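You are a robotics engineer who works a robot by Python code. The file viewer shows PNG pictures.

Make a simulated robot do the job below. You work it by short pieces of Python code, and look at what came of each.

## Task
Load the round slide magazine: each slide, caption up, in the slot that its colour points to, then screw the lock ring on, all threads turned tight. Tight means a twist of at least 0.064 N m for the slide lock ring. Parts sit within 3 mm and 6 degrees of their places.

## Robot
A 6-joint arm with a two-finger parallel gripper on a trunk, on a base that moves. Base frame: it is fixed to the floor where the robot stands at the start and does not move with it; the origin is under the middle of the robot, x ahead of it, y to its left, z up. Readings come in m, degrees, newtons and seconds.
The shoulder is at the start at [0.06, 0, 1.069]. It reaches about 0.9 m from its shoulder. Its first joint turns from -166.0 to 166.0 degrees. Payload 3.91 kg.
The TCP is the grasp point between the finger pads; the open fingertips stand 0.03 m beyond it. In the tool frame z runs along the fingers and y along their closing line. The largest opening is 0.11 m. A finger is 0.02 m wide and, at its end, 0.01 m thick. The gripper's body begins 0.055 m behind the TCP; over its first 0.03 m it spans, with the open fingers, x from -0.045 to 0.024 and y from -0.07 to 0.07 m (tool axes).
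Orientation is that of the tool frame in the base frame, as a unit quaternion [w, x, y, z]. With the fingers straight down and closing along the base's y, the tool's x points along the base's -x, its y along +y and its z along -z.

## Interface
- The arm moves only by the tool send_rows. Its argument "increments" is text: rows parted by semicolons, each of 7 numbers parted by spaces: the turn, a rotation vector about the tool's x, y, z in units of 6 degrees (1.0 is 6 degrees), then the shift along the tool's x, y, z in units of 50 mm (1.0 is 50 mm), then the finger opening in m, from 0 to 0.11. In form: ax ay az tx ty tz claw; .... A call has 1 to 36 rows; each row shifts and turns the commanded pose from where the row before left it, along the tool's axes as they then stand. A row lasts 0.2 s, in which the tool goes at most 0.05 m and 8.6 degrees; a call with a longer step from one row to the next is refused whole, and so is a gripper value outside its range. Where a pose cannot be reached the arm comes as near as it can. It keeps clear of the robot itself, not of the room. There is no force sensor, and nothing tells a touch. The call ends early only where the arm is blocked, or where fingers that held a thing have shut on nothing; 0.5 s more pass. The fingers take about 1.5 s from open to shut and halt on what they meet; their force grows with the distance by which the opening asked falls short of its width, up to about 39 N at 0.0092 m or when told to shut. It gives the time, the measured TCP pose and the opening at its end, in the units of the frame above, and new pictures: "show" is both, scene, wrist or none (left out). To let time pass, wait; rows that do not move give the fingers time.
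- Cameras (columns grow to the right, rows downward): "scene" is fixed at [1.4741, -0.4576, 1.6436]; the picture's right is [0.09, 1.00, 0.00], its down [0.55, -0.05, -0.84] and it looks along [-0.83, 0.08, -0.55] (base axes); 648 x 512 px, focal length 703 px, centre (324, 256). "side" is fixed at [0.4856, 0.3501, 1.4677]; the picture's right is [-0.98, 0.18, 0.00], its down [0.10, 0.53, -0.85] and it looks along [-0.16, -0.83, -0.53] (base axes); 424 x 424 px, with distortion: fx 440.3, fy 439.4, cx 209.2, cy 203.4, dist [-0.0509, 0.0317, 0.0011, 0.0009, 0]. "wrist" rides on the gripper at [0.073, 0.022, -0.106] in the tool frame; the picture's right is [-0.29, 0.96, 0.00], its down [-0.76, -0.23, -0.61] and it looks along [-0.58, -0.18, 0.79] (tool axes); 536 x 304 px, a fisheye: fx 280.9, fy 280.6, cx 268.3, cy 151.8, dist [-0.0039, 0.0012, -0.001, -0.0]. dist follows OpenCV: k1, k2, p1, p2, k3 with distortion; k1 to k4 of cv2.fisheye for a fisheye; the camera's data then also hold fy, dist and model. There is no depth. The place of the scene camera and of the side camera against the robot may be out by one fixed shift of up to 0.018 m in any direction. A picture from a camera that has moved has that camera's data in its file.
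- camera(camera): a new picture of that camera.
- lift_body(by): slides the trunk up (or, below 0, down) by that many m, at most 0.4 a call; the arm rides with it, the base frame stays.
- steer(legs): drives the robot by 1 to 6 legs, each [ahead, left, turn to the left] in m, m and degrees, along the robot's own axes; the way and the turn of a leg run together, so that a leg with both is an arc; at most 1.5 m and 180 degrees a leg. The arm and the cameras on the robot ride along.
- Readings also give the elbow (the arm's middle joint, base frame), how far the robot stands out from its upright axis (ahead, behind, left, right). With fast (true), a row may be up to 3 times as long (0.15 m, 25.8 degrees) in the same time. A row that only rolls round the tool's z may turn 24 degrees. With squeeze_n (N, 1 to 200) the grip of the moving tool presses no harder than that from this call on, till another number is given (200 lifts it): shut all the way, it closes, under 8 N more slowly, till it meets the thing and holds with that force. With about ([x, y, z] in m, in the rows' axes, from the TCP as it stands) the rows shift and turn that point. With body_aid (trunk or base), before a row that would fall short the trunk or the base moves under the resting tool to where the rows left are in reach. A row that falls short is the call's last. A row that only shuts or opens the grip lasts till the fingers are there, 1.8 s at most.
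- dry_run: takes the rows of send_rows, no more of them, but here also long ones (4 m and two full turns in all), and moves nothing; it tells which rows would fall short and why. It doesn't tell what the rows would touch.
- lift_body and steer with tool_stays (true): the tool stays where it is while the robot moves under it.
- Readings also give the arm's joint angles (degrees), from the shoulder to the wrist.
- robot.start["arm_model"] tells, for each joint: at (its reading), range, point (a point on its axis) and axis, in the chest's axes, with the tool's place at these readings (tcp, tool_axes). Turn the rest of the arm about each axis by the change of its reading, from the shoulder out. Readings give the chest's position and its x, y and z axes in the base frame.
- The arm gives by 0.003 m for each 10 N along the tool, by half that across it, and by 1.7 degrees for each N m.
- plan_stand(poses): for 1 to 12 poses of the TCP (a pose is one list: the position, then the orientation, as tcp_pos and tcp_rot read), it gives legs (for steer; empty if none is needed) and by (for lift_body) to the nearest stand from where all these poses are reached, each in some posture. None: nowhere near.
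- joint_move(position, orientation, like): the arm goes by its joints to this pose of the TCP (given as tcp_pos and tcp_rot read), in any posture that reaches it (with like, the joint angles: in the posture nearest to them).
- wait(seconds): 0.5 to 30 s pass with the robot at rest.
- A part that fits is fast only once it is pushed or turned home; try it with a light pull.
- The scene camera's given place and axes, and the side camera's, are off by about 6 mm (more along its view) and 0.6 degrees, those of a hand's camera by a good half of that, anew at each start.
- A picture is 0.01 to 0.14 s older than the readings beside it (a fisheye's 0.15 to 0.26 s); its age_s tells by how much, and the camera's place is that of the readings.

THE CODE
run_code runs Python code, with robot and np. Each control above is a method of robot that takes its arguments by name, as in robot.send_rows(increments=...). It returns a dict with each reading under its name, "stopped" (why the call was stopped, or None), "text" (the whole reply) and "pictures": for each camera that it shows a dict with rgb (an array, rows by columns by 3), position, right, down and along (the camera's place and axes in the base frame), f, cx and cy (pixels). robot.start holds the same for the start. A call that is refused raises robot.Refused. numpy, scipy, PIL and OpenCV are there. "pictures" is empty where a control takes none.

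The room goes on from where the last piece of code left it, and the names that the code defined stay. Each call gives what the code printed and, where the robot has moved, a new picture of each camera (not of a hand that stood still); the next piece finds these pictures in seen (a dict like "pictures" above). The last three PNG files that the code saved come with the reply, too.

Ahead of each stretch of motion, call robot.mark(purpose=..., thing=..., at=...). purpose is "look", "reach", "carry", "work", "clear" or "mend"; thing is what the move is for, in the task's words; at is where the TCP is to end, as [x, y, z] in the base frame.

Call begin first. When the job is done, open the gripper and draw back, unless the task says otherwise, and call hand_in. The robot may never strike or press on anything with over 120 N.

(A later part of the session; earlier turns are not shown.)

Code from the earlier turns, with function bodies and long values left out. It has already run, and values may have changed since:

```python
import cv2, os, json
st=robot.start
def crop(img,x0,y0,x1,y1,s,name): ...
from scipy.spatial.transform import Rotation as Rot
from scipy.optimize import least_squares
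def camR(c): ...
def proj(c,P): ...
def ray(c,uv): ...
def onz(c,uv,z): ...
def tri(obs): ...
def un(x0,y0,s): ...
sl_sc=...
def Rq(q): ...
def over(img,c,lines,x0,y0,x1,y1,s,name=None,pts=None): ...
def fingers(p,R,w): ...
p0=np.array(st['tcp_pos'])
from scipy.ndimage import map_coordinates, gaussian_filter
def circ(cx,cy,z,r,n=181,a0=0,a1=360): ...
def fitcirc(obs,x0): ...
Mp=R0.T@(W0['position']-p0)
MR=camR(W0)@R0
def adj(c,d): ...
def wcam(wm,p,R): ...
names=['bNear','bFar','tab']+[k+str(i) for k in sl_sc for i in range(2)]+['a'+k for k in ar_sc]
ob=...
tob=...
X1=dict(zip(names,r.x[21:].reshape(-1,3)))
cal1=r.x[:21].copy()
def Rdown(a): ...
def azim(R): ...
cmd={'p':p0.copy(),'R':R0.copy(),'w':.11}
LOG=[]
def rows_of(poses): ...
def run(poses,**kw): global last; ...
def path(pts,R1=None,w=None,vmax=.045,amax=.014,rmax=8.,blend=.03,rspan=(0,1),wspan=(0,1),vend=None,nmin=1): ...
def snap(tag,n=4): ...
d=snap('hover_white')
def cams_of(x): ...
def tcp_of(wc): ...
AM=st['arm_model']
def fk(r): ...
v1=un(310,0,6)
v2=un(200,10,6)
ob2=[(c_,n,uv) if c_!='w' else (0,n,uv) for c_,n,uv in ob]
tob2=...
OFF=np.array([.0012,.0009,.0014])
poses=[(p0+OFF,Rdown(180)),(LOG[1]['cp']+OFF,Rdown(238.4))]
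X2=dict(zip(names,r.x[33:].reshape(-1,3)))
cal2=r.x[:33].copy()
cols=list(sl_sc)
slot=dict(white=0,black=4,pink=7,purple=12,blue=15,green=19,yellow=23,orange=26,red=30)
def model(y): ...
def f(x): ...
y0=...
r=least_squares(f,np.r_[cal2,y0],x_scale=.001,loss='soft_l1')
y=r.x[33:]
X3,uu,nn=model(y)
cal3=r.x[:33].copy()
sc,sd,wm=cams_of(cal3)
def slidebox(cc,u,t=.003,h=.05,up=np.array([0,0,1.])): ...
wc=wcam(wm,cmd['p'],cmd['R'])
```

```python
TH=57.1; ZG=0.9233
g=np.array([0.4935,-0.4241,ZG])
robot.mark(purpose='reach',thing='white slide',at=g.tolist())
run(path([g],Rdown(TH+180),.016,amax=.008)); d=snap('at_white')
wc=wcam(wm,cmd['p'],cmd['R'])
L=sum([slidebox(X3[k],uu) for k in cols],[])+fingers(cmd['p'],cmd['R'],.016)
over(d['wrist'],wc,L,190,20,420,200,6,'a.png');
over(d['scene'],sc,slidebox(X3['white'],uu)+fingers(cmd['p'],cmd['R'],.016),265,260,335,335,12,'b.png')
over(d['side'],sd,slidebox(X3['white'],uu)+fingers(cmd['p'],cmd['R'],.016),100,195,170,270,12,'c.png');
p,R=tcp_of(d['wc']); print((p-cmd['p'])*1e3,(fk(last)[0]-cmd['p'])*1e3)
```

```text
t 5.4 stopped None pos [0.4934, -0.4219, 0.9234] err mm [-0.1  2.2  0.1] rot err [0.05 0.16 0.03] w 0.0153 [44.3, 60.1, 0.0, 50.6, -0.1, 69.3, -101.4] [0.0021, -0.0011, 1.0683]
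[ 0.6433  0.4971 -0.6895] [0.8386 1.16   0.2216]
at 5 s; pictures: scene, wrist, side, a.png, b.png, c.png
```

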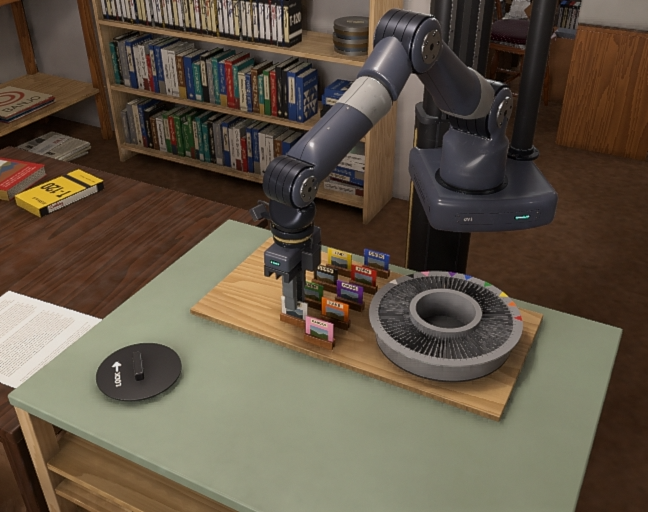

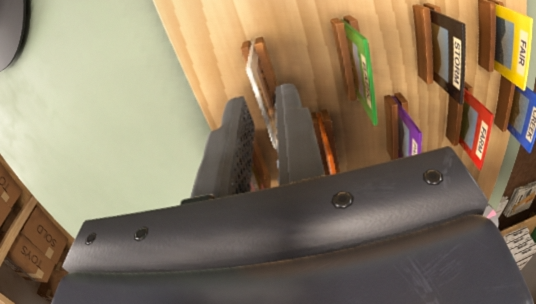

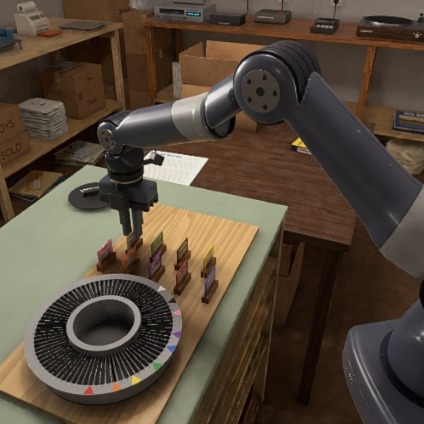

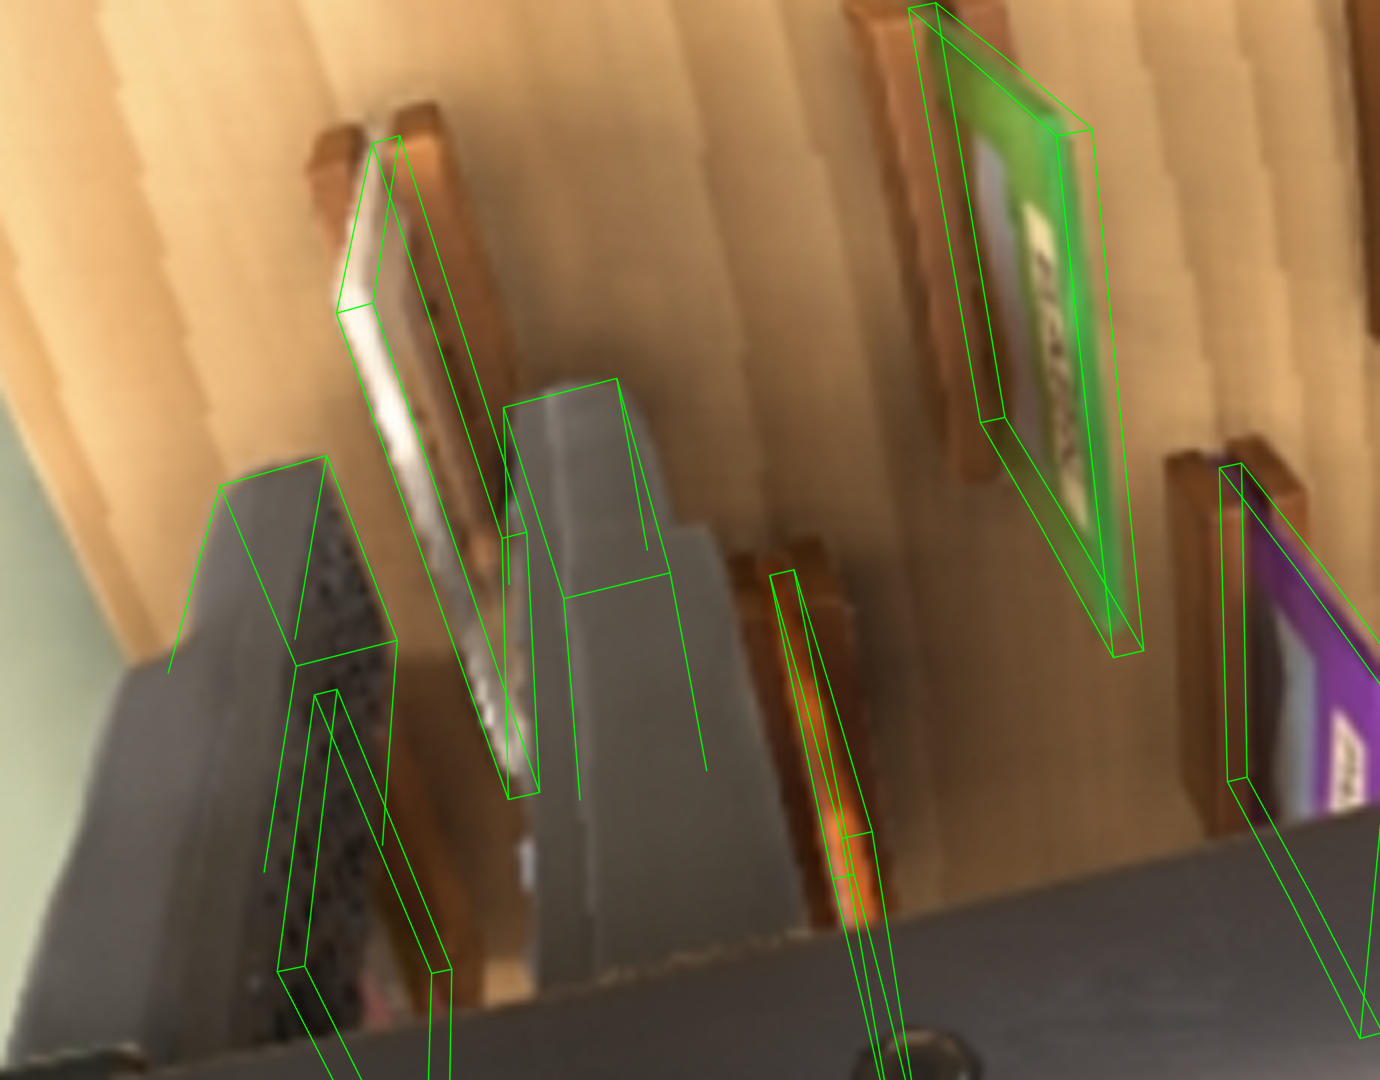

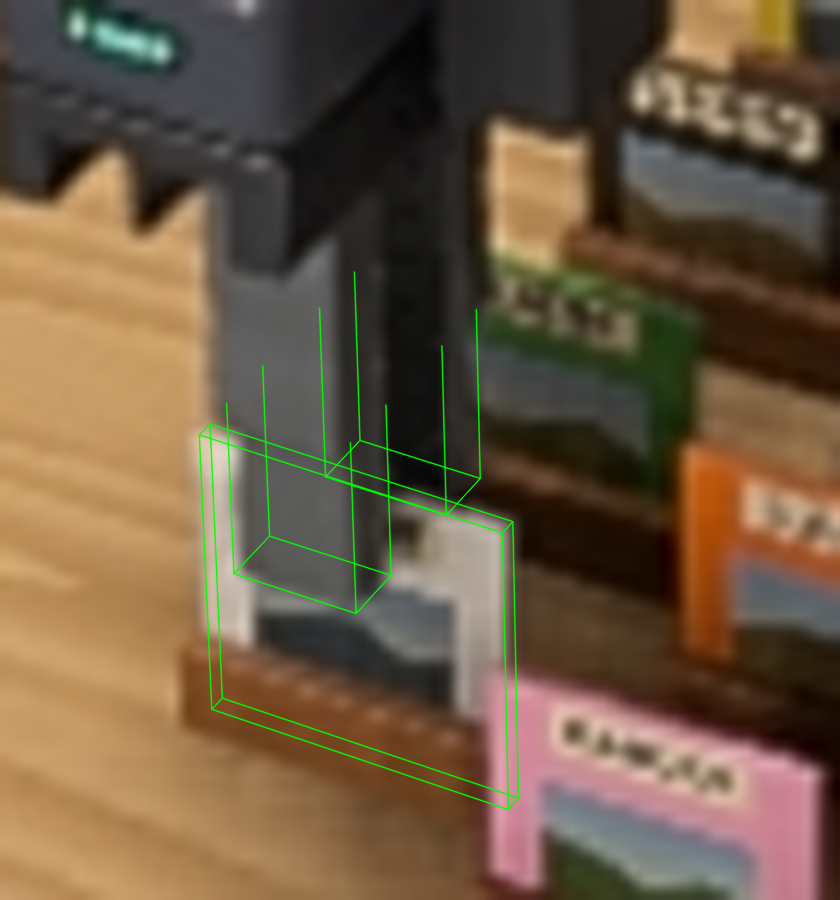

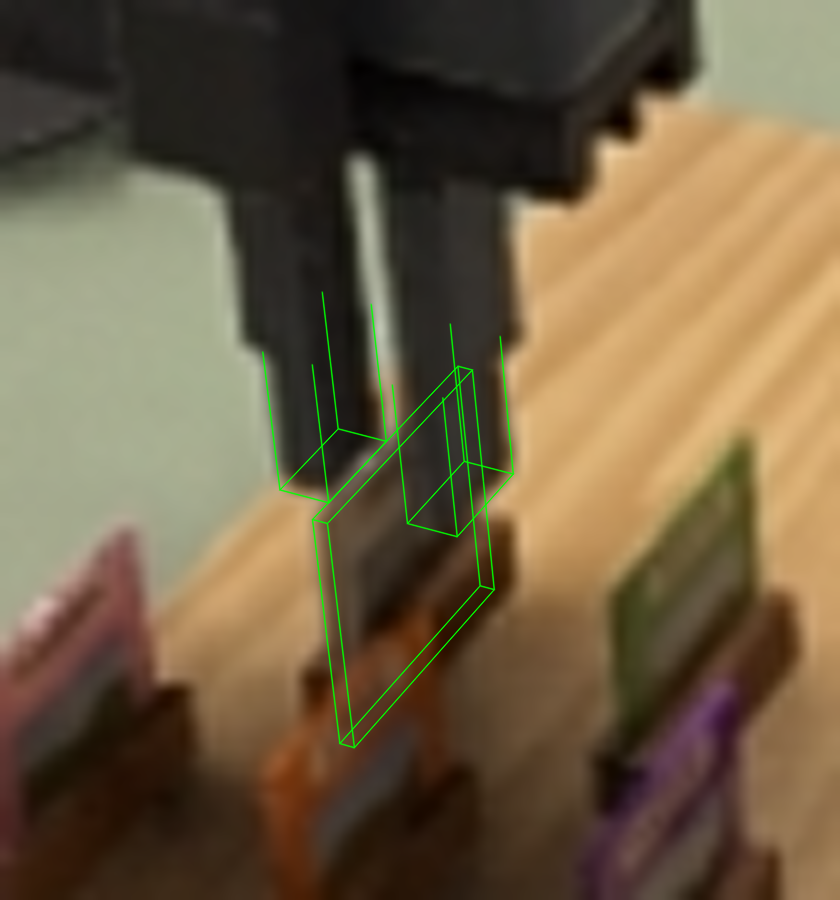

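```python
crop(d['wrist'],310,0,536,180,6,'a.png')
crop(d['wrist'],200,20,340,200,6,'b.png')
```

```text
at 5 s; pictures: a.png, b.png
```

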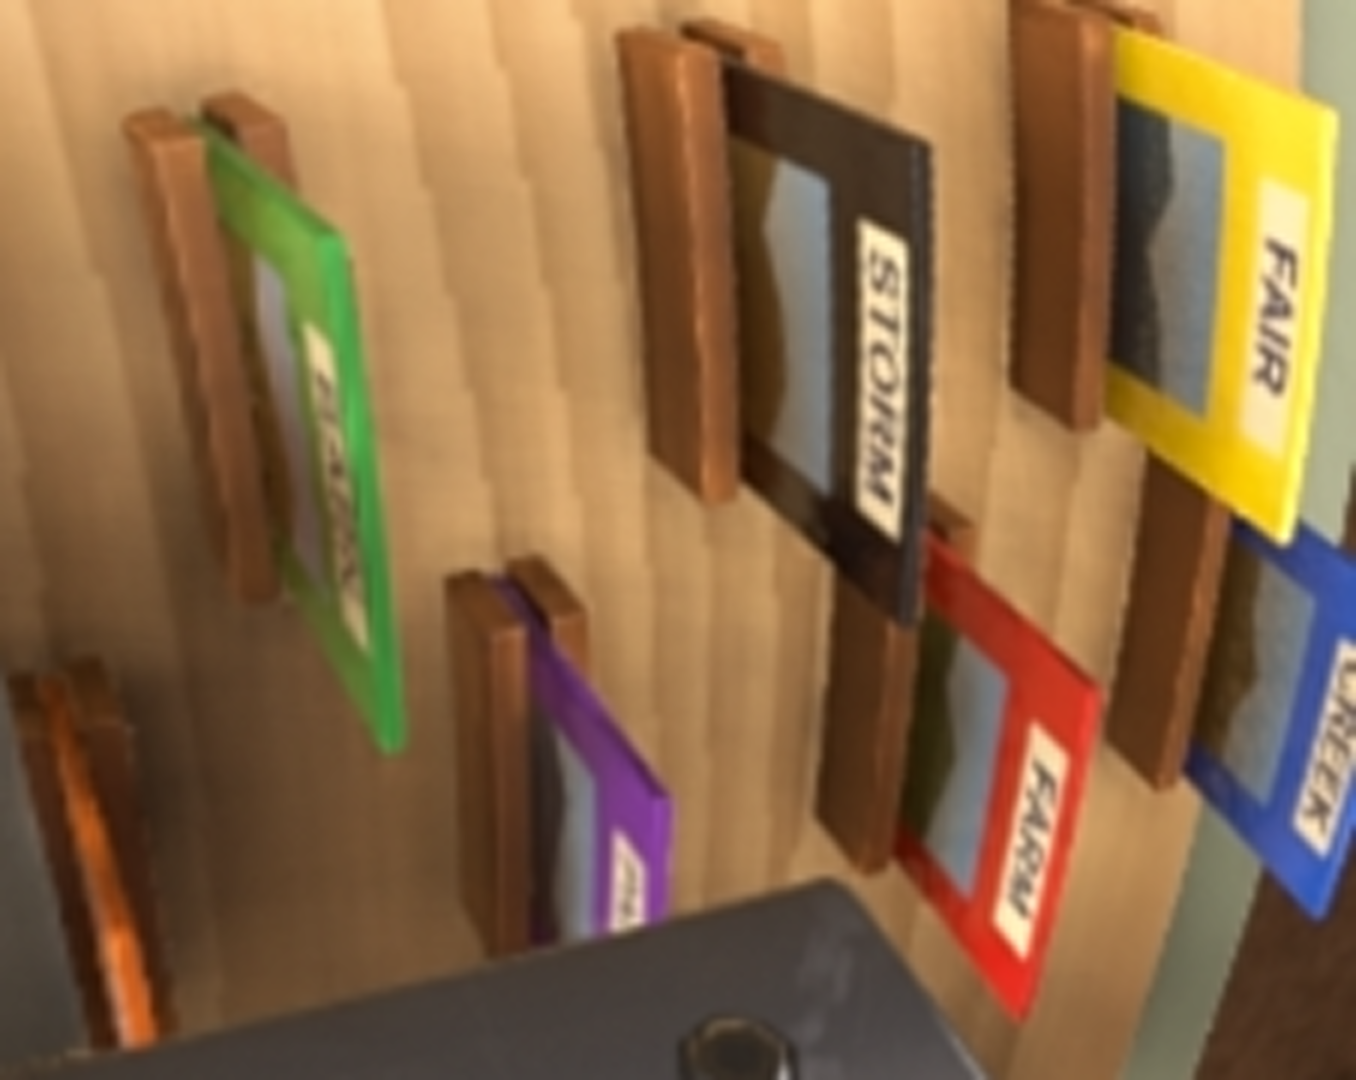

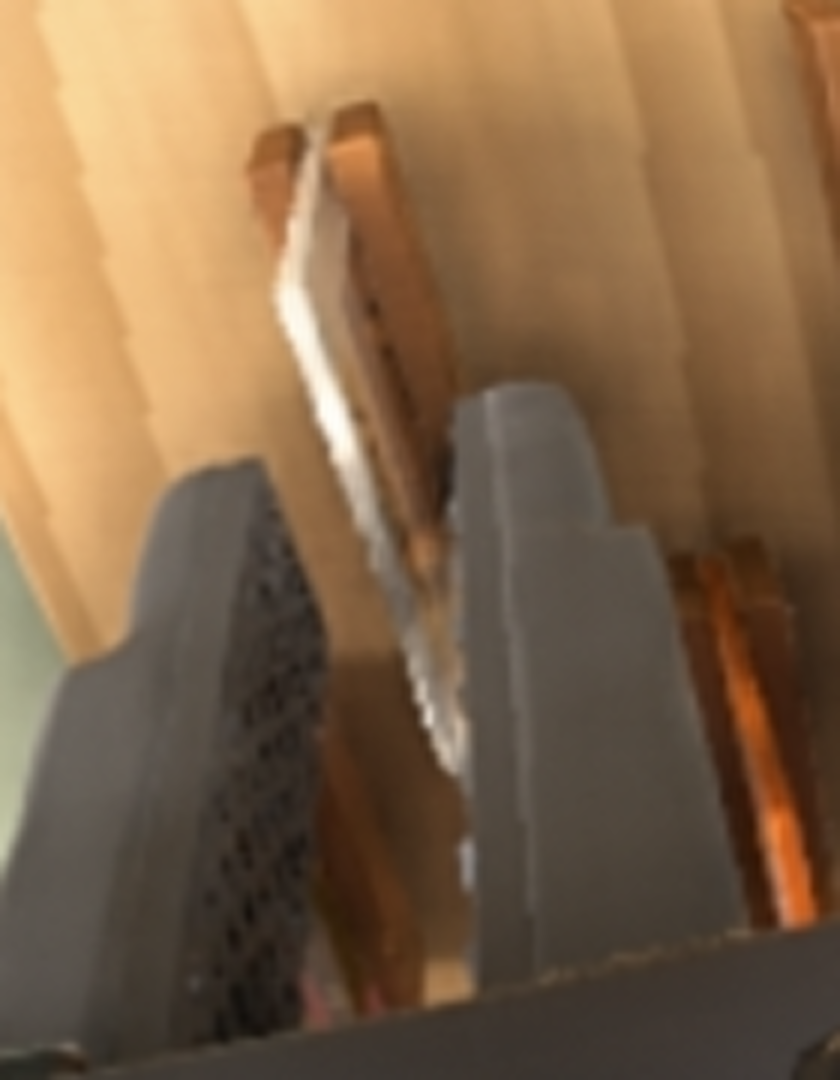

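```python
v3=un(200,20,6)
o2=[(2,n,v1(*uv)) for n,uv in dict(green0=(330,236),green1=(394,752),purple0=(660,797),black0=(922,143),black1=(904,627),red0=(1096,685),red1=(1017,1022),yellow0=(1331,110),yellow1=(1284,546),blue1=(1320,919)).items()]+[(2,'white0',v3(288,289)),(2,'white1',v3(460,775))]
def pnp(obs,X,p,R,wm):
    def f(e):
        wc=wcam(wm,p+e[3:],Rot.from_rotvec(e[:3]).as_matrix()@R)
        return np.concatenate([proj(wc,X[k])[0]-uv for _,k,uv in obs])
    r=least_squares(f,np.zeros(6),x_scale=.001); return np.degrees(r.x[:3]),r.x[3:]*1e3,r.fun.std(),r.fun
print(pnp(o2,X3,cmd['p'],cmd['R'],wm))
print(pnp([o for o in ob2 if o[0]==1],X3,LOG[1]['cp'],LOG[1]['cR'],wm))
print(rows_of([(g,cmd['R'],0)]), LOG[1]['cp'],cmd['p'])
```

```text
(array([-0.1845,  0.2843,  0.0286]), array([-0.2529,  0.6295,  3.6494]), np.float64(0.4095114032172808), array([ 0.1776,  0.2559, -0.691 , -0.0362,  0.7875, -0.0667,  0.1099, -0.2098,  0.1762,  0.2183,  0.0602,  0.6608,  0.7139, -0.1999, -0.3162,  0.5045, -0.3431,
       -0.5126, -0.059 , -0.348 ,  0.1868,  0.1665, -0.7432, -0.4745]))
(array([-0.0294,  0.2574, -0.0582]), array([ 0.2157,  0.1153, -0.6586]), np.float64(0.5665511496543825), array([-0.1835,  0.5695,  0.2539, -0.2273,  0.08  ,  0.8417,  0.2125, -0.9249, -0.0802, -0.0559,  0.2494,  0.0808, -0.1901,  0.4468,  0.2842, -0.0478,  0.4518,
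        0.206 , -0.4581, -0.6986, -0.1195,  0.5861,  0.1765, -0.6132, -0.1196,  0.4524, -0.1997, -0.5975, -0.2658, -1.6543, -0.0122,  1.6286]))
0.00000 0.00000 0.00000 0.00000 0.00000 0.00000 0.00000 [ 0.4948 -0.4244  0.9664] [ 0.4935 -0.4241  0.9233]
at 5 s; pictures: none, as the robot has not moved
```

```python
def shiftof(a,b,box):
    x0,y0,x1,y1=box
    A=cv2.cvtColor(a,cv2.COLOR_RGB2GRAY);B=cv2.cvtColor(b,cv2.COLOR_RGB2GRAY)
    m=np.zeros_like(A);m[y0:y1,x0:x1]=255
    p=cv2.goodFeaturesToTrack(A,30,.05,6,mask=m); q,s,e=cv2.calcOpticalFlowPyrLK(A,B,p,None,winSize=(15,15))
    return np.median((q-p).reshape(-1,2),0)
box=(330,0,536,140)
print(shiftof(d['wrist'],seen['wrist']['rgb'],box),shiftof(d['wrist'],robot.camera(camera='wrist')['pictures']['wrist']['rgb'],box))
last=robot.wait(seconds=0.5); print(last['text'])
d2=snap('at_white2'); print(shiftof(d['wrist'],d2['wrist'],box)); print(tcp_of(d2['wc'])[0])
print(shiftof(d['side'],d2['side'],(100,150,160,210)))
```

```text
[-0.009  -0.0012] [-0.0014  0.0029]
clock: 5.9
tcp_pos: [0.4934, -0.4218, 0.9235]
tcp_rot: [-0.001, -0.478, 0.878, 0.001]
width: 0.0153
joint angles: [44.3, 60.1, 0.0, 50.6, -0.1, 69.3, -101.4]
elbow: [0.2759, -0.2095, 1.2762]
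trunk travel left (down, up): [-0.509, 0.081]
robot x, y, heading: [-0.0007, 0.0033, 0.2]
stands out: [0.554, 0.296, 0.296, 0.494]
chest position: [0.0021, -0.0011, 1.0683]
chest axes: [[1.0, 0.0, -0.0008], [0.0, 1.0, 0.0006], [0.0008, -0.0006, 1.0]]
[2.4104 1.6066]
[ 0.4942 -0.4235  0.9227]
[-0.0178  0.0466]
at 6 s; pictures: scene, wrist, side
```

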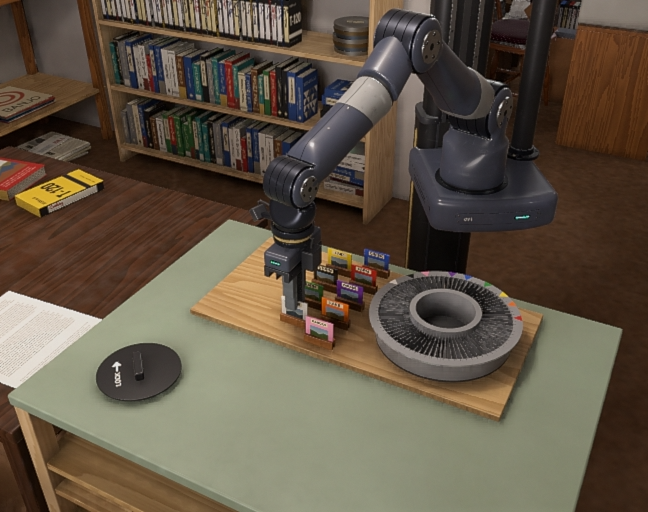

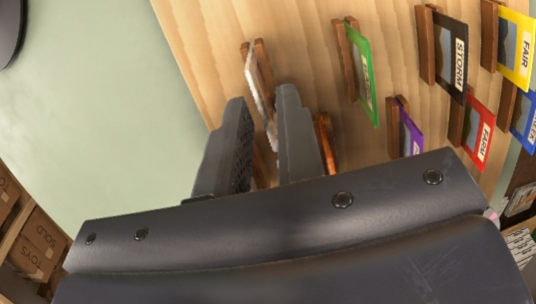

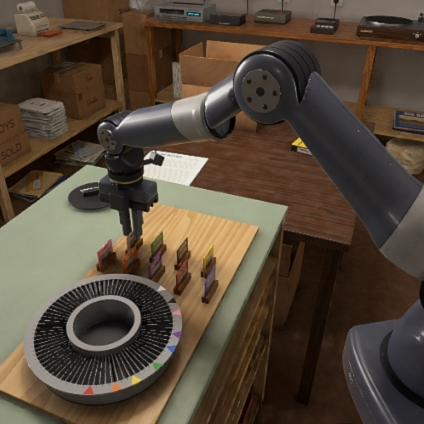

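```python
def track(a,b,pts):
    A=cv2.cvtColor(a,cv2.COLOR_RGB2GRAY);B=cv2.cvtColor(b,cv2.COLOR_RGB2GRAY)
    q,s,e=cv2.calcOpticalFlowPyrLK(a,b,np.array(pts,np.float32).reshape(-1,1,2),None,winSize=(9,9),maxLevel=1); return q.reshape(-1,2)
q=track(d['wrist'],d2['wrist'],[o[2] for o in o2]); print(q-np.array([o[2] for o in o2]))
o2b=[(2,o[1],tuple(v)) for o,v in zip(o2,q) if o[1]!='white1']
print(pnp(o2b,X3,cmd['p'],cmd['R'],wm))
wc=wcam(wm,cmd['p'],cmd['R'])
over(d2['wrist'],wc,L,190,0,536,200,4,'a.png');
```

```text
[[ 1.3909  1.1238]
 [ 1.1195  2.4601]
 [ 2.0106  2.8879]
 [ 2.9494  0.6829]
 [ 1.8458  1.9184]
 [ 1.8792  1.6592]
 [ 1.9938  2.714 ]
 [14.2315 -0.0225]
 [ 2.7381  1.7778]
 [ 2.2588  2.2315]
 [-1.3815  2.5146]
 [-0.6184  2.6397]]
(array([ 1.0042, -2.6091, -0.3321]), array([-1.8636,  1.0969,  1.5952]), np.float64(1.8506460968579947), array([-0.4232,  0.622 , -1.6924, -0.912 , -0.0507, -1.3046,  2.8801,  0.4698,  1.3663,  0.5226,  1.8393,  1.2883,  0.3914, -1.9448, -5.9129,  2.3651,  2.353 ,
        0.3363,  0.8996, -0.8257, -1.374 , -0.4164]))
at 6 s; pictures: a.png
```

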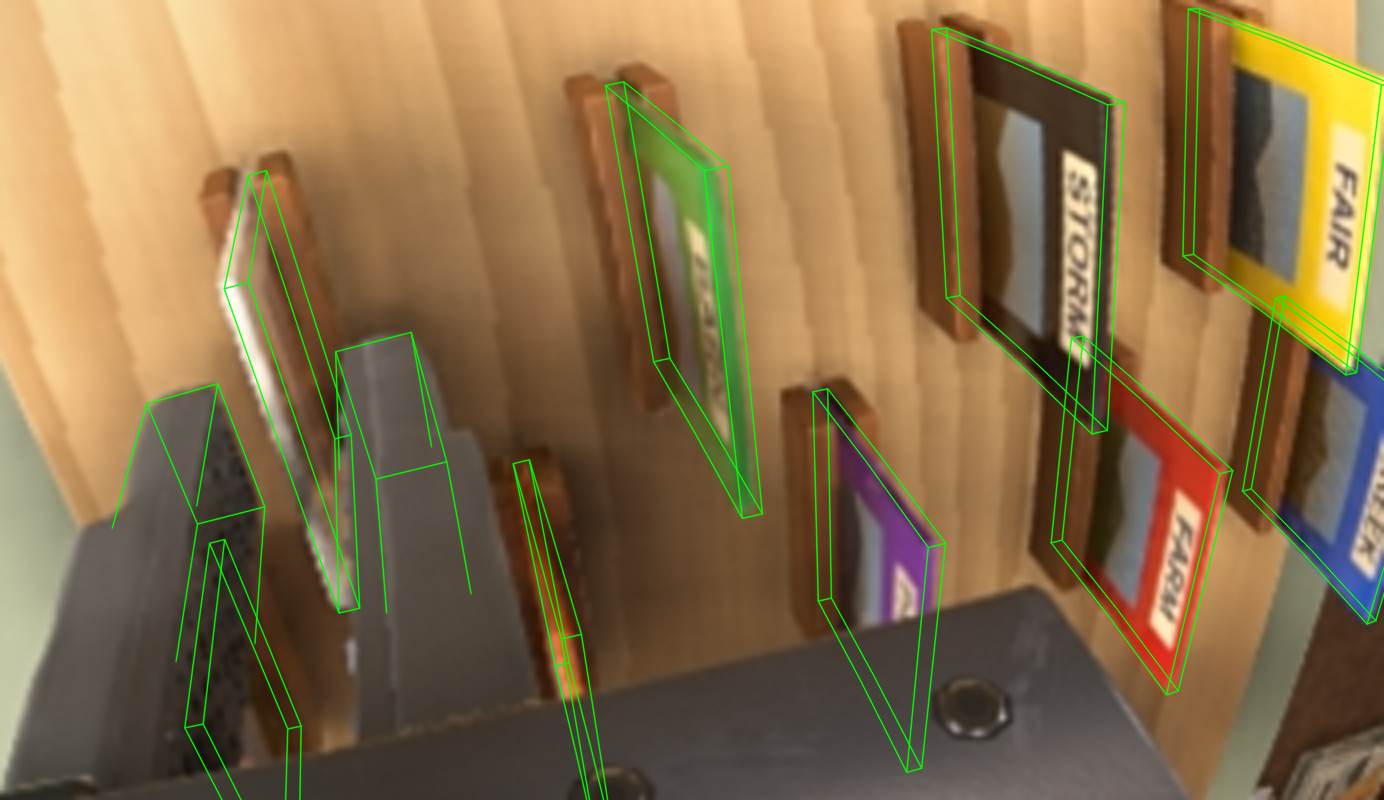

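```python
def hold(ps,n=1,w=None): return ps+[(ps[-1][0],ps[-1][1],ps[-1][2] if w is None else w)]*n
def here(w): return [(cmd['p'].copy(),cmd['R'].copy(),w)]
run(here(0.0),squeeze_n=20); dg=snap('grip_white',2)
MC=np.array([0.5505,-0.1752]); PH=214.7; RS=0.0857
def slotpos(k,z):
    a=np.radians(PH-4.5*slot[k]); return np.r_[MC+RS*np.array([np.cos(a),np.sin(a)]),z]
g=slotpos('white',0.987)
robot.mark(purpose='carry',thing='white slide',at=slotpos('white',0.928).tolist())
s=cmd['p']
ps=hold(path([[s[0],s[1],1.005],[g[0],g[1],1.005],g],Rdown(PH),0.,blend=[(.03,.04),(.05,.018)],rspan=(.4,.95),vmax=.035,amax=.011),2)
print(len(ps)); run(ps); d=snap('over_white')
p,R=tcp_of(d['wc']); print((p-cmd['p'])*1e3,(fk(last)[0]-cmd['p'])*1e3)
crop(d['wrist'],150,0,400,200,5,'a.png')
crop(d['scene'],350,210,460,330,9,'b.png')
crop(d['side'],110,220,210,330,9,'c.png')
```

```text
t 6.7 stopped None pos [0.4939, -0.4221, 0.9235] err mm [0.4 2.  0.2] rot err [0.15 0.21 0.03] w 0.0015 [44.3, 60.2, 0.0, 50.3, -0.1, 69.5, -101.4] [0.0021, -0.0011, 1.0683]
15
t 10.0 stopped None pos [0.4797, -0.2221, 0.9863] err mm [-0.3423  1.8873 -0.7   ] rot err [ 0.08  0.14 -0.15] w 0.0014 [27.9, 36.6, 0.0, 82.0, -0.1, 61.6, -62.4] [0.002, -0.0005, 1.0683]
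[-1.3492  1.6347 -1.8478] [-0.1876  2.3198 -0.9656]
at 10 s; pictures: scene, wrist, side, a.png, b.png, c.png
```

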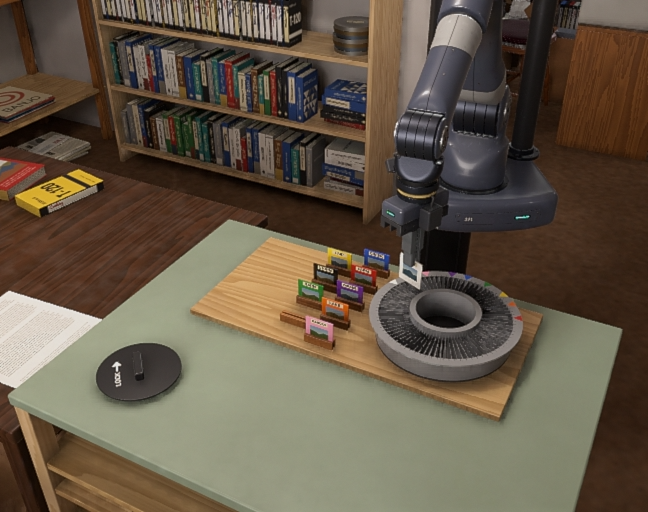

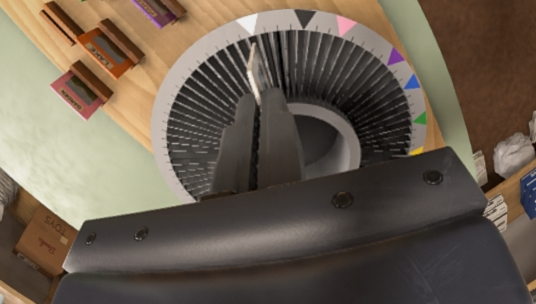

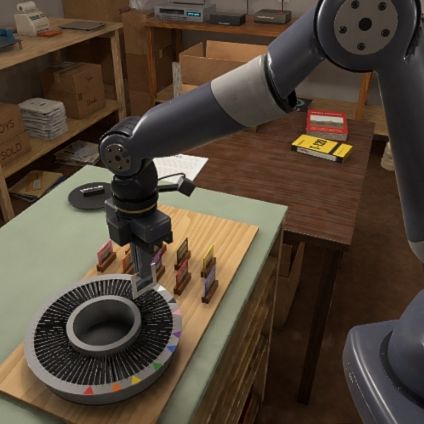

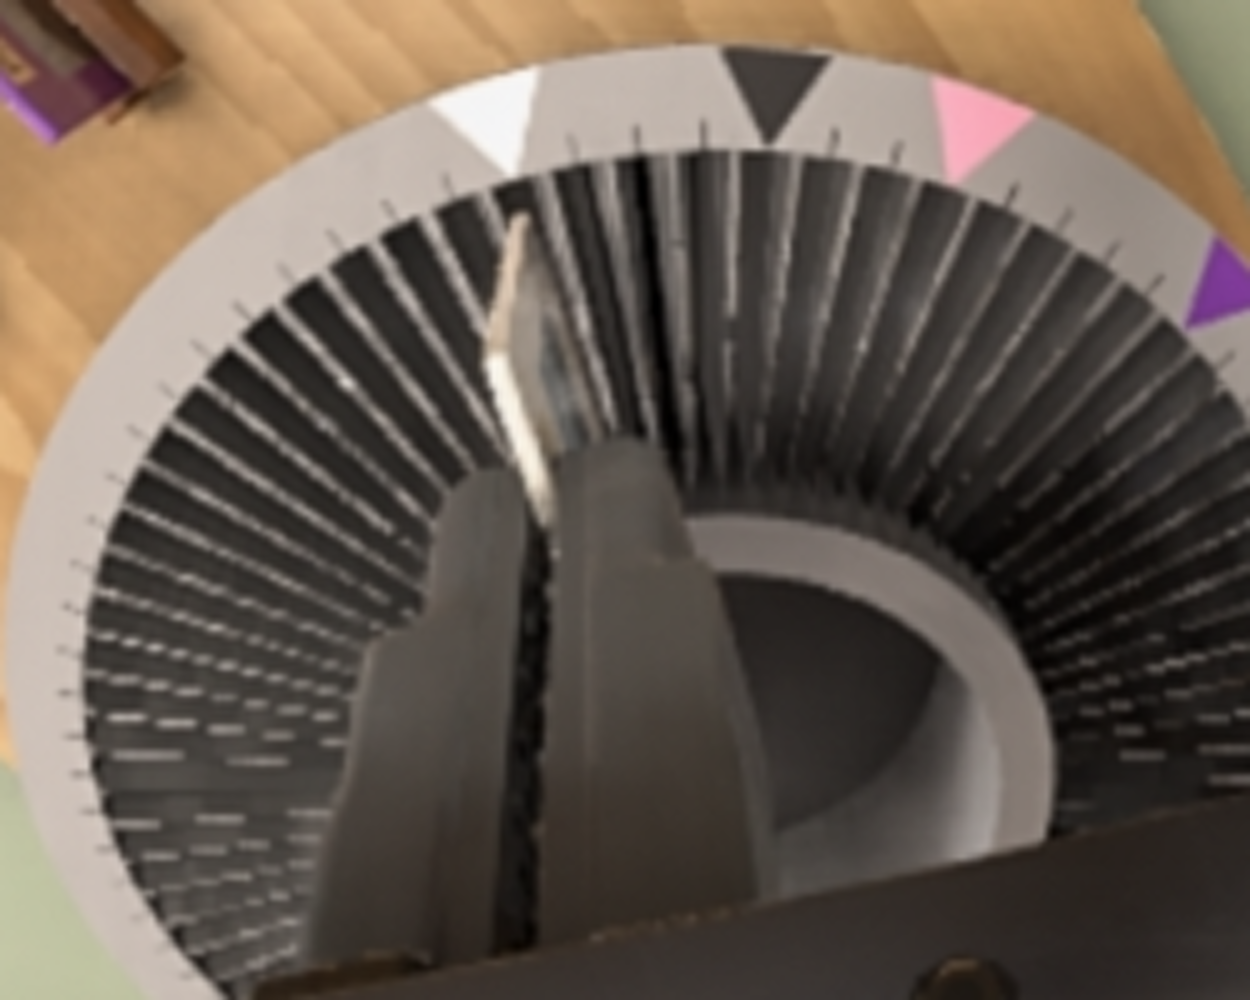

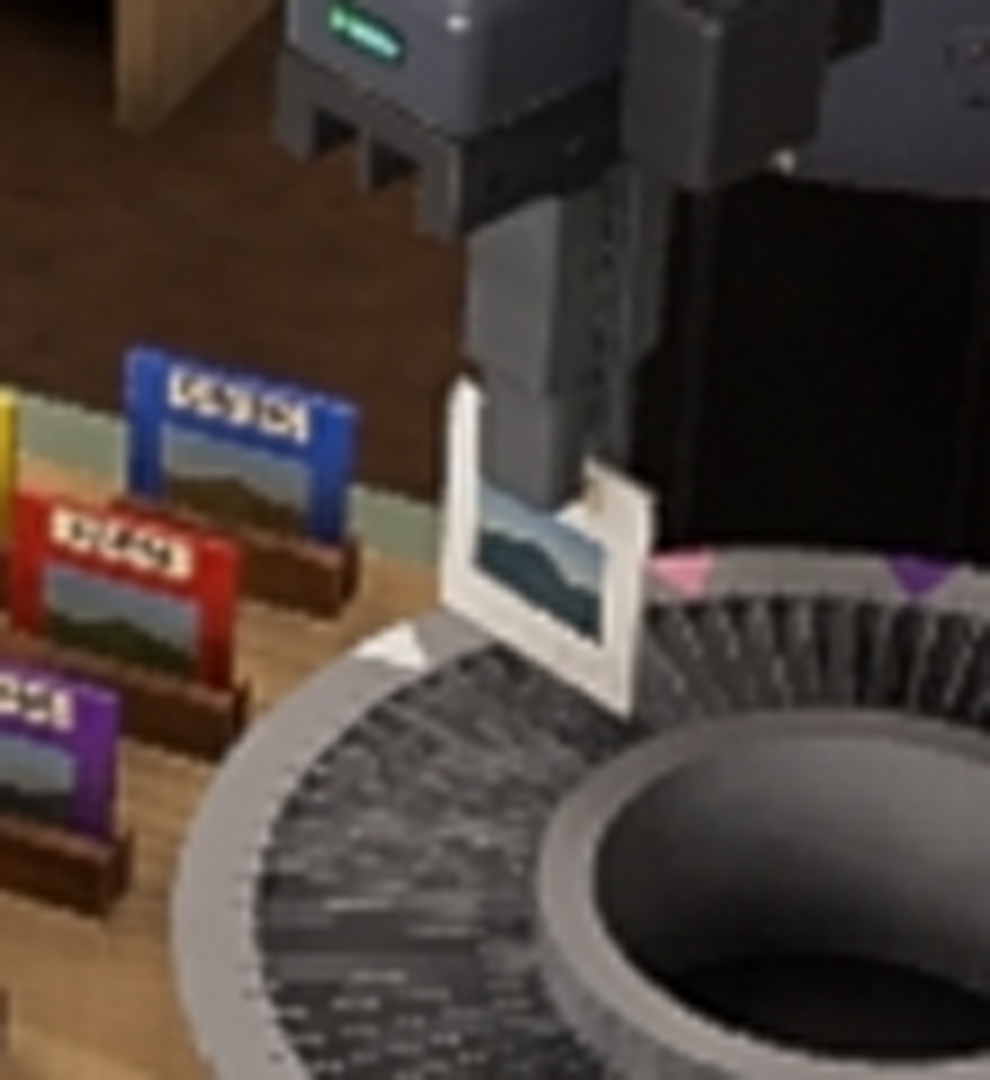

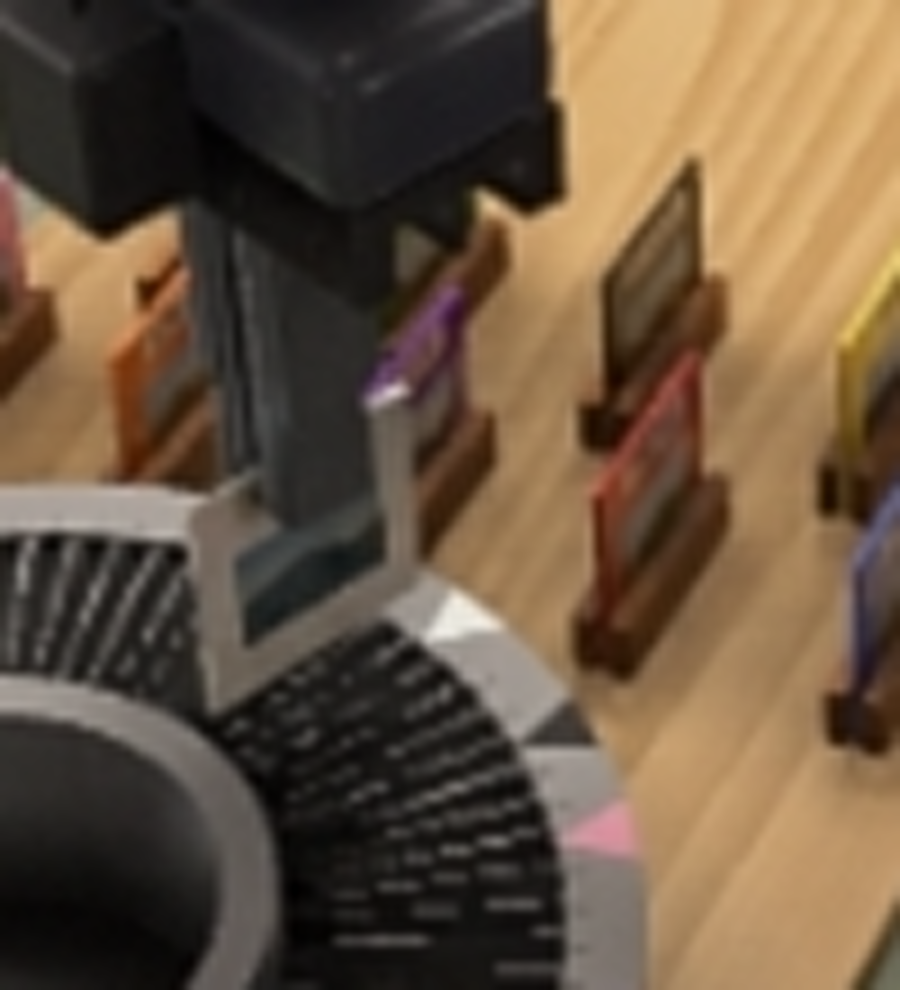

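```python
uq=un(150,0,5)
maskW=np.ones((304,536),np.uint8)
cv2.fillPoly(maskW,[np.array([(0,235),(70,218),(200,196),(300,177),(450,142),(536,150),(536,304),(0,304)])],0)
cv2.fillPoly(maskW,[np.array([uq(*p) for p in [(270,990),(345,635),(405,595),(420,490),(485,440),(465,350),(505,195),(545,195),(640,415),(675,440),(735,570),(795,830),(800,920)]]).round().astype(np.int32)],0)
def search(img,c,P,T,kind,rng=3.,mask=None,avg=1.):
    g=img.astype(float) if img.ndim==2 else img.astype(float).mean(2)
    p=proj(c,P); t=proj(c,P+T*1e-4)-p; t/=np.linalg.norm(t,axis=1)[:,None]; n=np.stack([-t[:,1],t[:,0]],1)
    s=np.arange(-rng-2,rng+2.01,.1)
    def samp(g): return np.mean([map_coordinates(g,[(p[:,1]+a*t[:,1])[:,None]+n[:,1:2]*s,(p[:,0]+a*t[:,0])[:,None]+n[:,0:1]*s],order=3,mode='nearest') for a in np.linspace(-avg,avg,5)],0)
    if kind=='cedge': sc_=np.sqrt(sum(gaussian_filter(samp(img[:,:,k].astype(float)),(0,6),order=(0,1))**2 for k in range(3))/3)*10
    else:
        v=samp(g)
        if kind=='edge': sc_=np.abs(gaussian_filter(v,(0,6),order=(0,1)))*10
        elif kind=='up': sc_=gaussian_filter(v,(0,6),order=(0,1))*10
        elif kind=='dn': sc_=-gaussian_filter(v,(0,6),order=(0,1))*10
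        else: sc_=gaussian_filter(v,(0,8),order=(0,2))*100*(1 if kind=='dark' else -1)
    sc_=sc_[:,20:-20]; s=s[20:-20]; i=sc_.argmax(1); m=sc_.max(1); q=p+n*s[i][:,None]
    ok=(i>0)&(i<len(s)-1)&(p[:,0]>3)&(p[:,1]>3)&(p[:,0]<g.shape[1]-4)&(p[:,1]<g.shape[0]-4)
    if mask is not None: ok&=mask[np.clip(p[:,1].round().astype(int),0,g.shape[0]-1),np.clip(p[:,0].round().astype(int),0,g.shape[1]-1)]>0
    return q,n,m,ok
# magazine frame: origin at centre on rim-top level, x toward white slot
G=dict(ro=.126,ri=.112,ho=.059,hi=.050,hz=.010,dz=0.)
def magfeat(G):
    F={}; a=np.radians(np.arange(0,360,2.25)+1.125); e=np.stack([np.cos(a),np.sin(a),0*a],1); t=np.stack([-np.sin(a),np.cos(a),0*a],1); z=np.array([0,0,1.])
    F['ro']=(e*G['ro'],t,'cedge',6); F['ri']=(e*G['ri'],t,'edge',20)
    F['ho']=((e*G['ho']+z*G['hz'])[::2],t[::2],'edge',12); F['hi']=((e*G['hi']+z*G['hz'])[::2],t[::2],'edge',10)
    a=np.radians(np.array([-4.5*i for i in range(80) if i not in slot.values()])); e=np.stack([np.cos(a),np.sin(a),0*a],1)
    F['tick']=(e*(G['ri']+.0025),e,'dark',6)
    a=np.radians(np.arange(80)*4.5+2.25); e=np.stack([np.cos(a),np.sin(a),0*a],1)
    F['div']=(np.concatenate([e*r_+z*G['dz'] for r_ in (.075,.085,.095,.105)]),np.concatenate([e]*4),'bright',10)
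    return F
def Rz(a): return Rot.from_euler('z',a,degrees=True).as_matrix()
def incam(c,p,R):  # camera expressed in frame (p,R)
    o=dict(c); o.update(position=R.T@(c['position']-p),right=R.T@c['right'],down=R.T@c['down'],along=R.T@c['along']); return o
def fitmag(img,c,p,R,G,free=(),mask=None,use=None,verbose=True,tiltsig=None):
    G=dict(G)
    for rng in (4,3,2,1.5):
        F=magfeat(G); cc=incam(c,p,R); O={}
        for k,(P,T,kind,thr) in F.items():
            if use and k not in use: continue
            if k=='div' and rng>2: continue
            q,n,m,ok=search(img,cc,P,T,kind,rng,mask,avg=3 if k=='div' else 1); O[k]=(q,n,ok&(m>thr))
        def f(x,parts=False):
            g=dict(G); g.update({k:G[k]+v for k,v in zip(free,x[6:])}); F=magfeat(g)
            Rn=Rot.from_rotvec(x[:3]).as_matrix()@R; cc=incam(c,p+x[3:6],Rn)
            r={k:((proj(cc,F[k][0])-q)*n).sum(1)[ok] for k,(q,n,ok) in O.items()}
            if tiltsig: r['prior']=np.repeat(Rn[:2,2]/np.radians(tiltsig)*.3/10,100)
            return r if parts else np.concatenate(list(r.values()))
        r=least_squares(f,np.zeros(6+len(free)),x_scale=.001,loss='soft_l1',f_scale=.3); res=f(r.x,True)
        p=p+r.x[3:6]; R=Rot.from_rotvec(r.x[:3]).as_matrix()@R; G.update({k:G[k]+v for k,v in zip(free,r.x[6:])})
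    if verbose: print({k:(len(v),round(float(np.median(v)),2),round(float(v.std()),2)) for k,v in res.items() if len(v)})
    return p,R,G,O
wc=wcam(wm,cmd['p'],cmd['R'])
pm,Rm,G1,O=fitmag(d['wrist'],wc,np.r_[MC,.8968],Rz(PH),G,('ro','ho','hi','hz','dz'),maskW)
print(pm,azim(Rm),np.degrees(Rm[:2,2]),G1)
def maglines(p,R,G):
    L=[circ(0,0,0,G['ro']),circ(0,0,0,G['ri']),circ(0,0,G['hz'],G['ho']),circ(0,0,G['hz'],G['hi'])]
    for i in range(80):
        a=np.radians(i*4.5+2.25); L.append(np.array([[r_*np.cos(a),r_*np.sin(a),G['dz']] for r_ in np.linspace(G['ho'],G['ri'],5)]))
    return [l@R.T+p for l in L]
held=[(l@cmd['R'].T+cmd['p'],(255,0,0)) for l in slidebox(np.array([0,0,.022]),np.array([1.,0,0]),up=np.array([0,0,-1.]))]
over(d['wrist'],wc,maglines(pm,Rm,G1)+held,140,0,440,210,5,'a.png')
over(d['scene'],sc,maglines(pm,Rm,G1)[:4]+held,360,235,535,390,7,'b.png')
over(d['side'],sd,maglines(pm,Rm,G1)[:4]+held,15,250,200,405,7,'c.png');
```

```text
{'ro': (76, -0.01, 0.28), 'ri': (87, 0.01, 0.2), 'ho': (19, -0.01, 0.15), 'hi': (17, -0.01, 0.16), 'tick': (38, -0.09, 0.14), 'div': (150, 0.0, 0.17)}
[ 0.552  -0.1767  0.8963] 214.4899664716742 [-0.0474  0.0571] {'ro': np.float64(0.1271353953891343), 'ri': 0.112, 'ho': np.float64(0.05982738965571829), 'hi': np.float64(0.049940419397967374), 'hz': np.float64(0.010120204004750808), 'dz': np.float64(-0.0011271084222766992)}
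at 10 s; pictures: a.png, b.png, c.png
```

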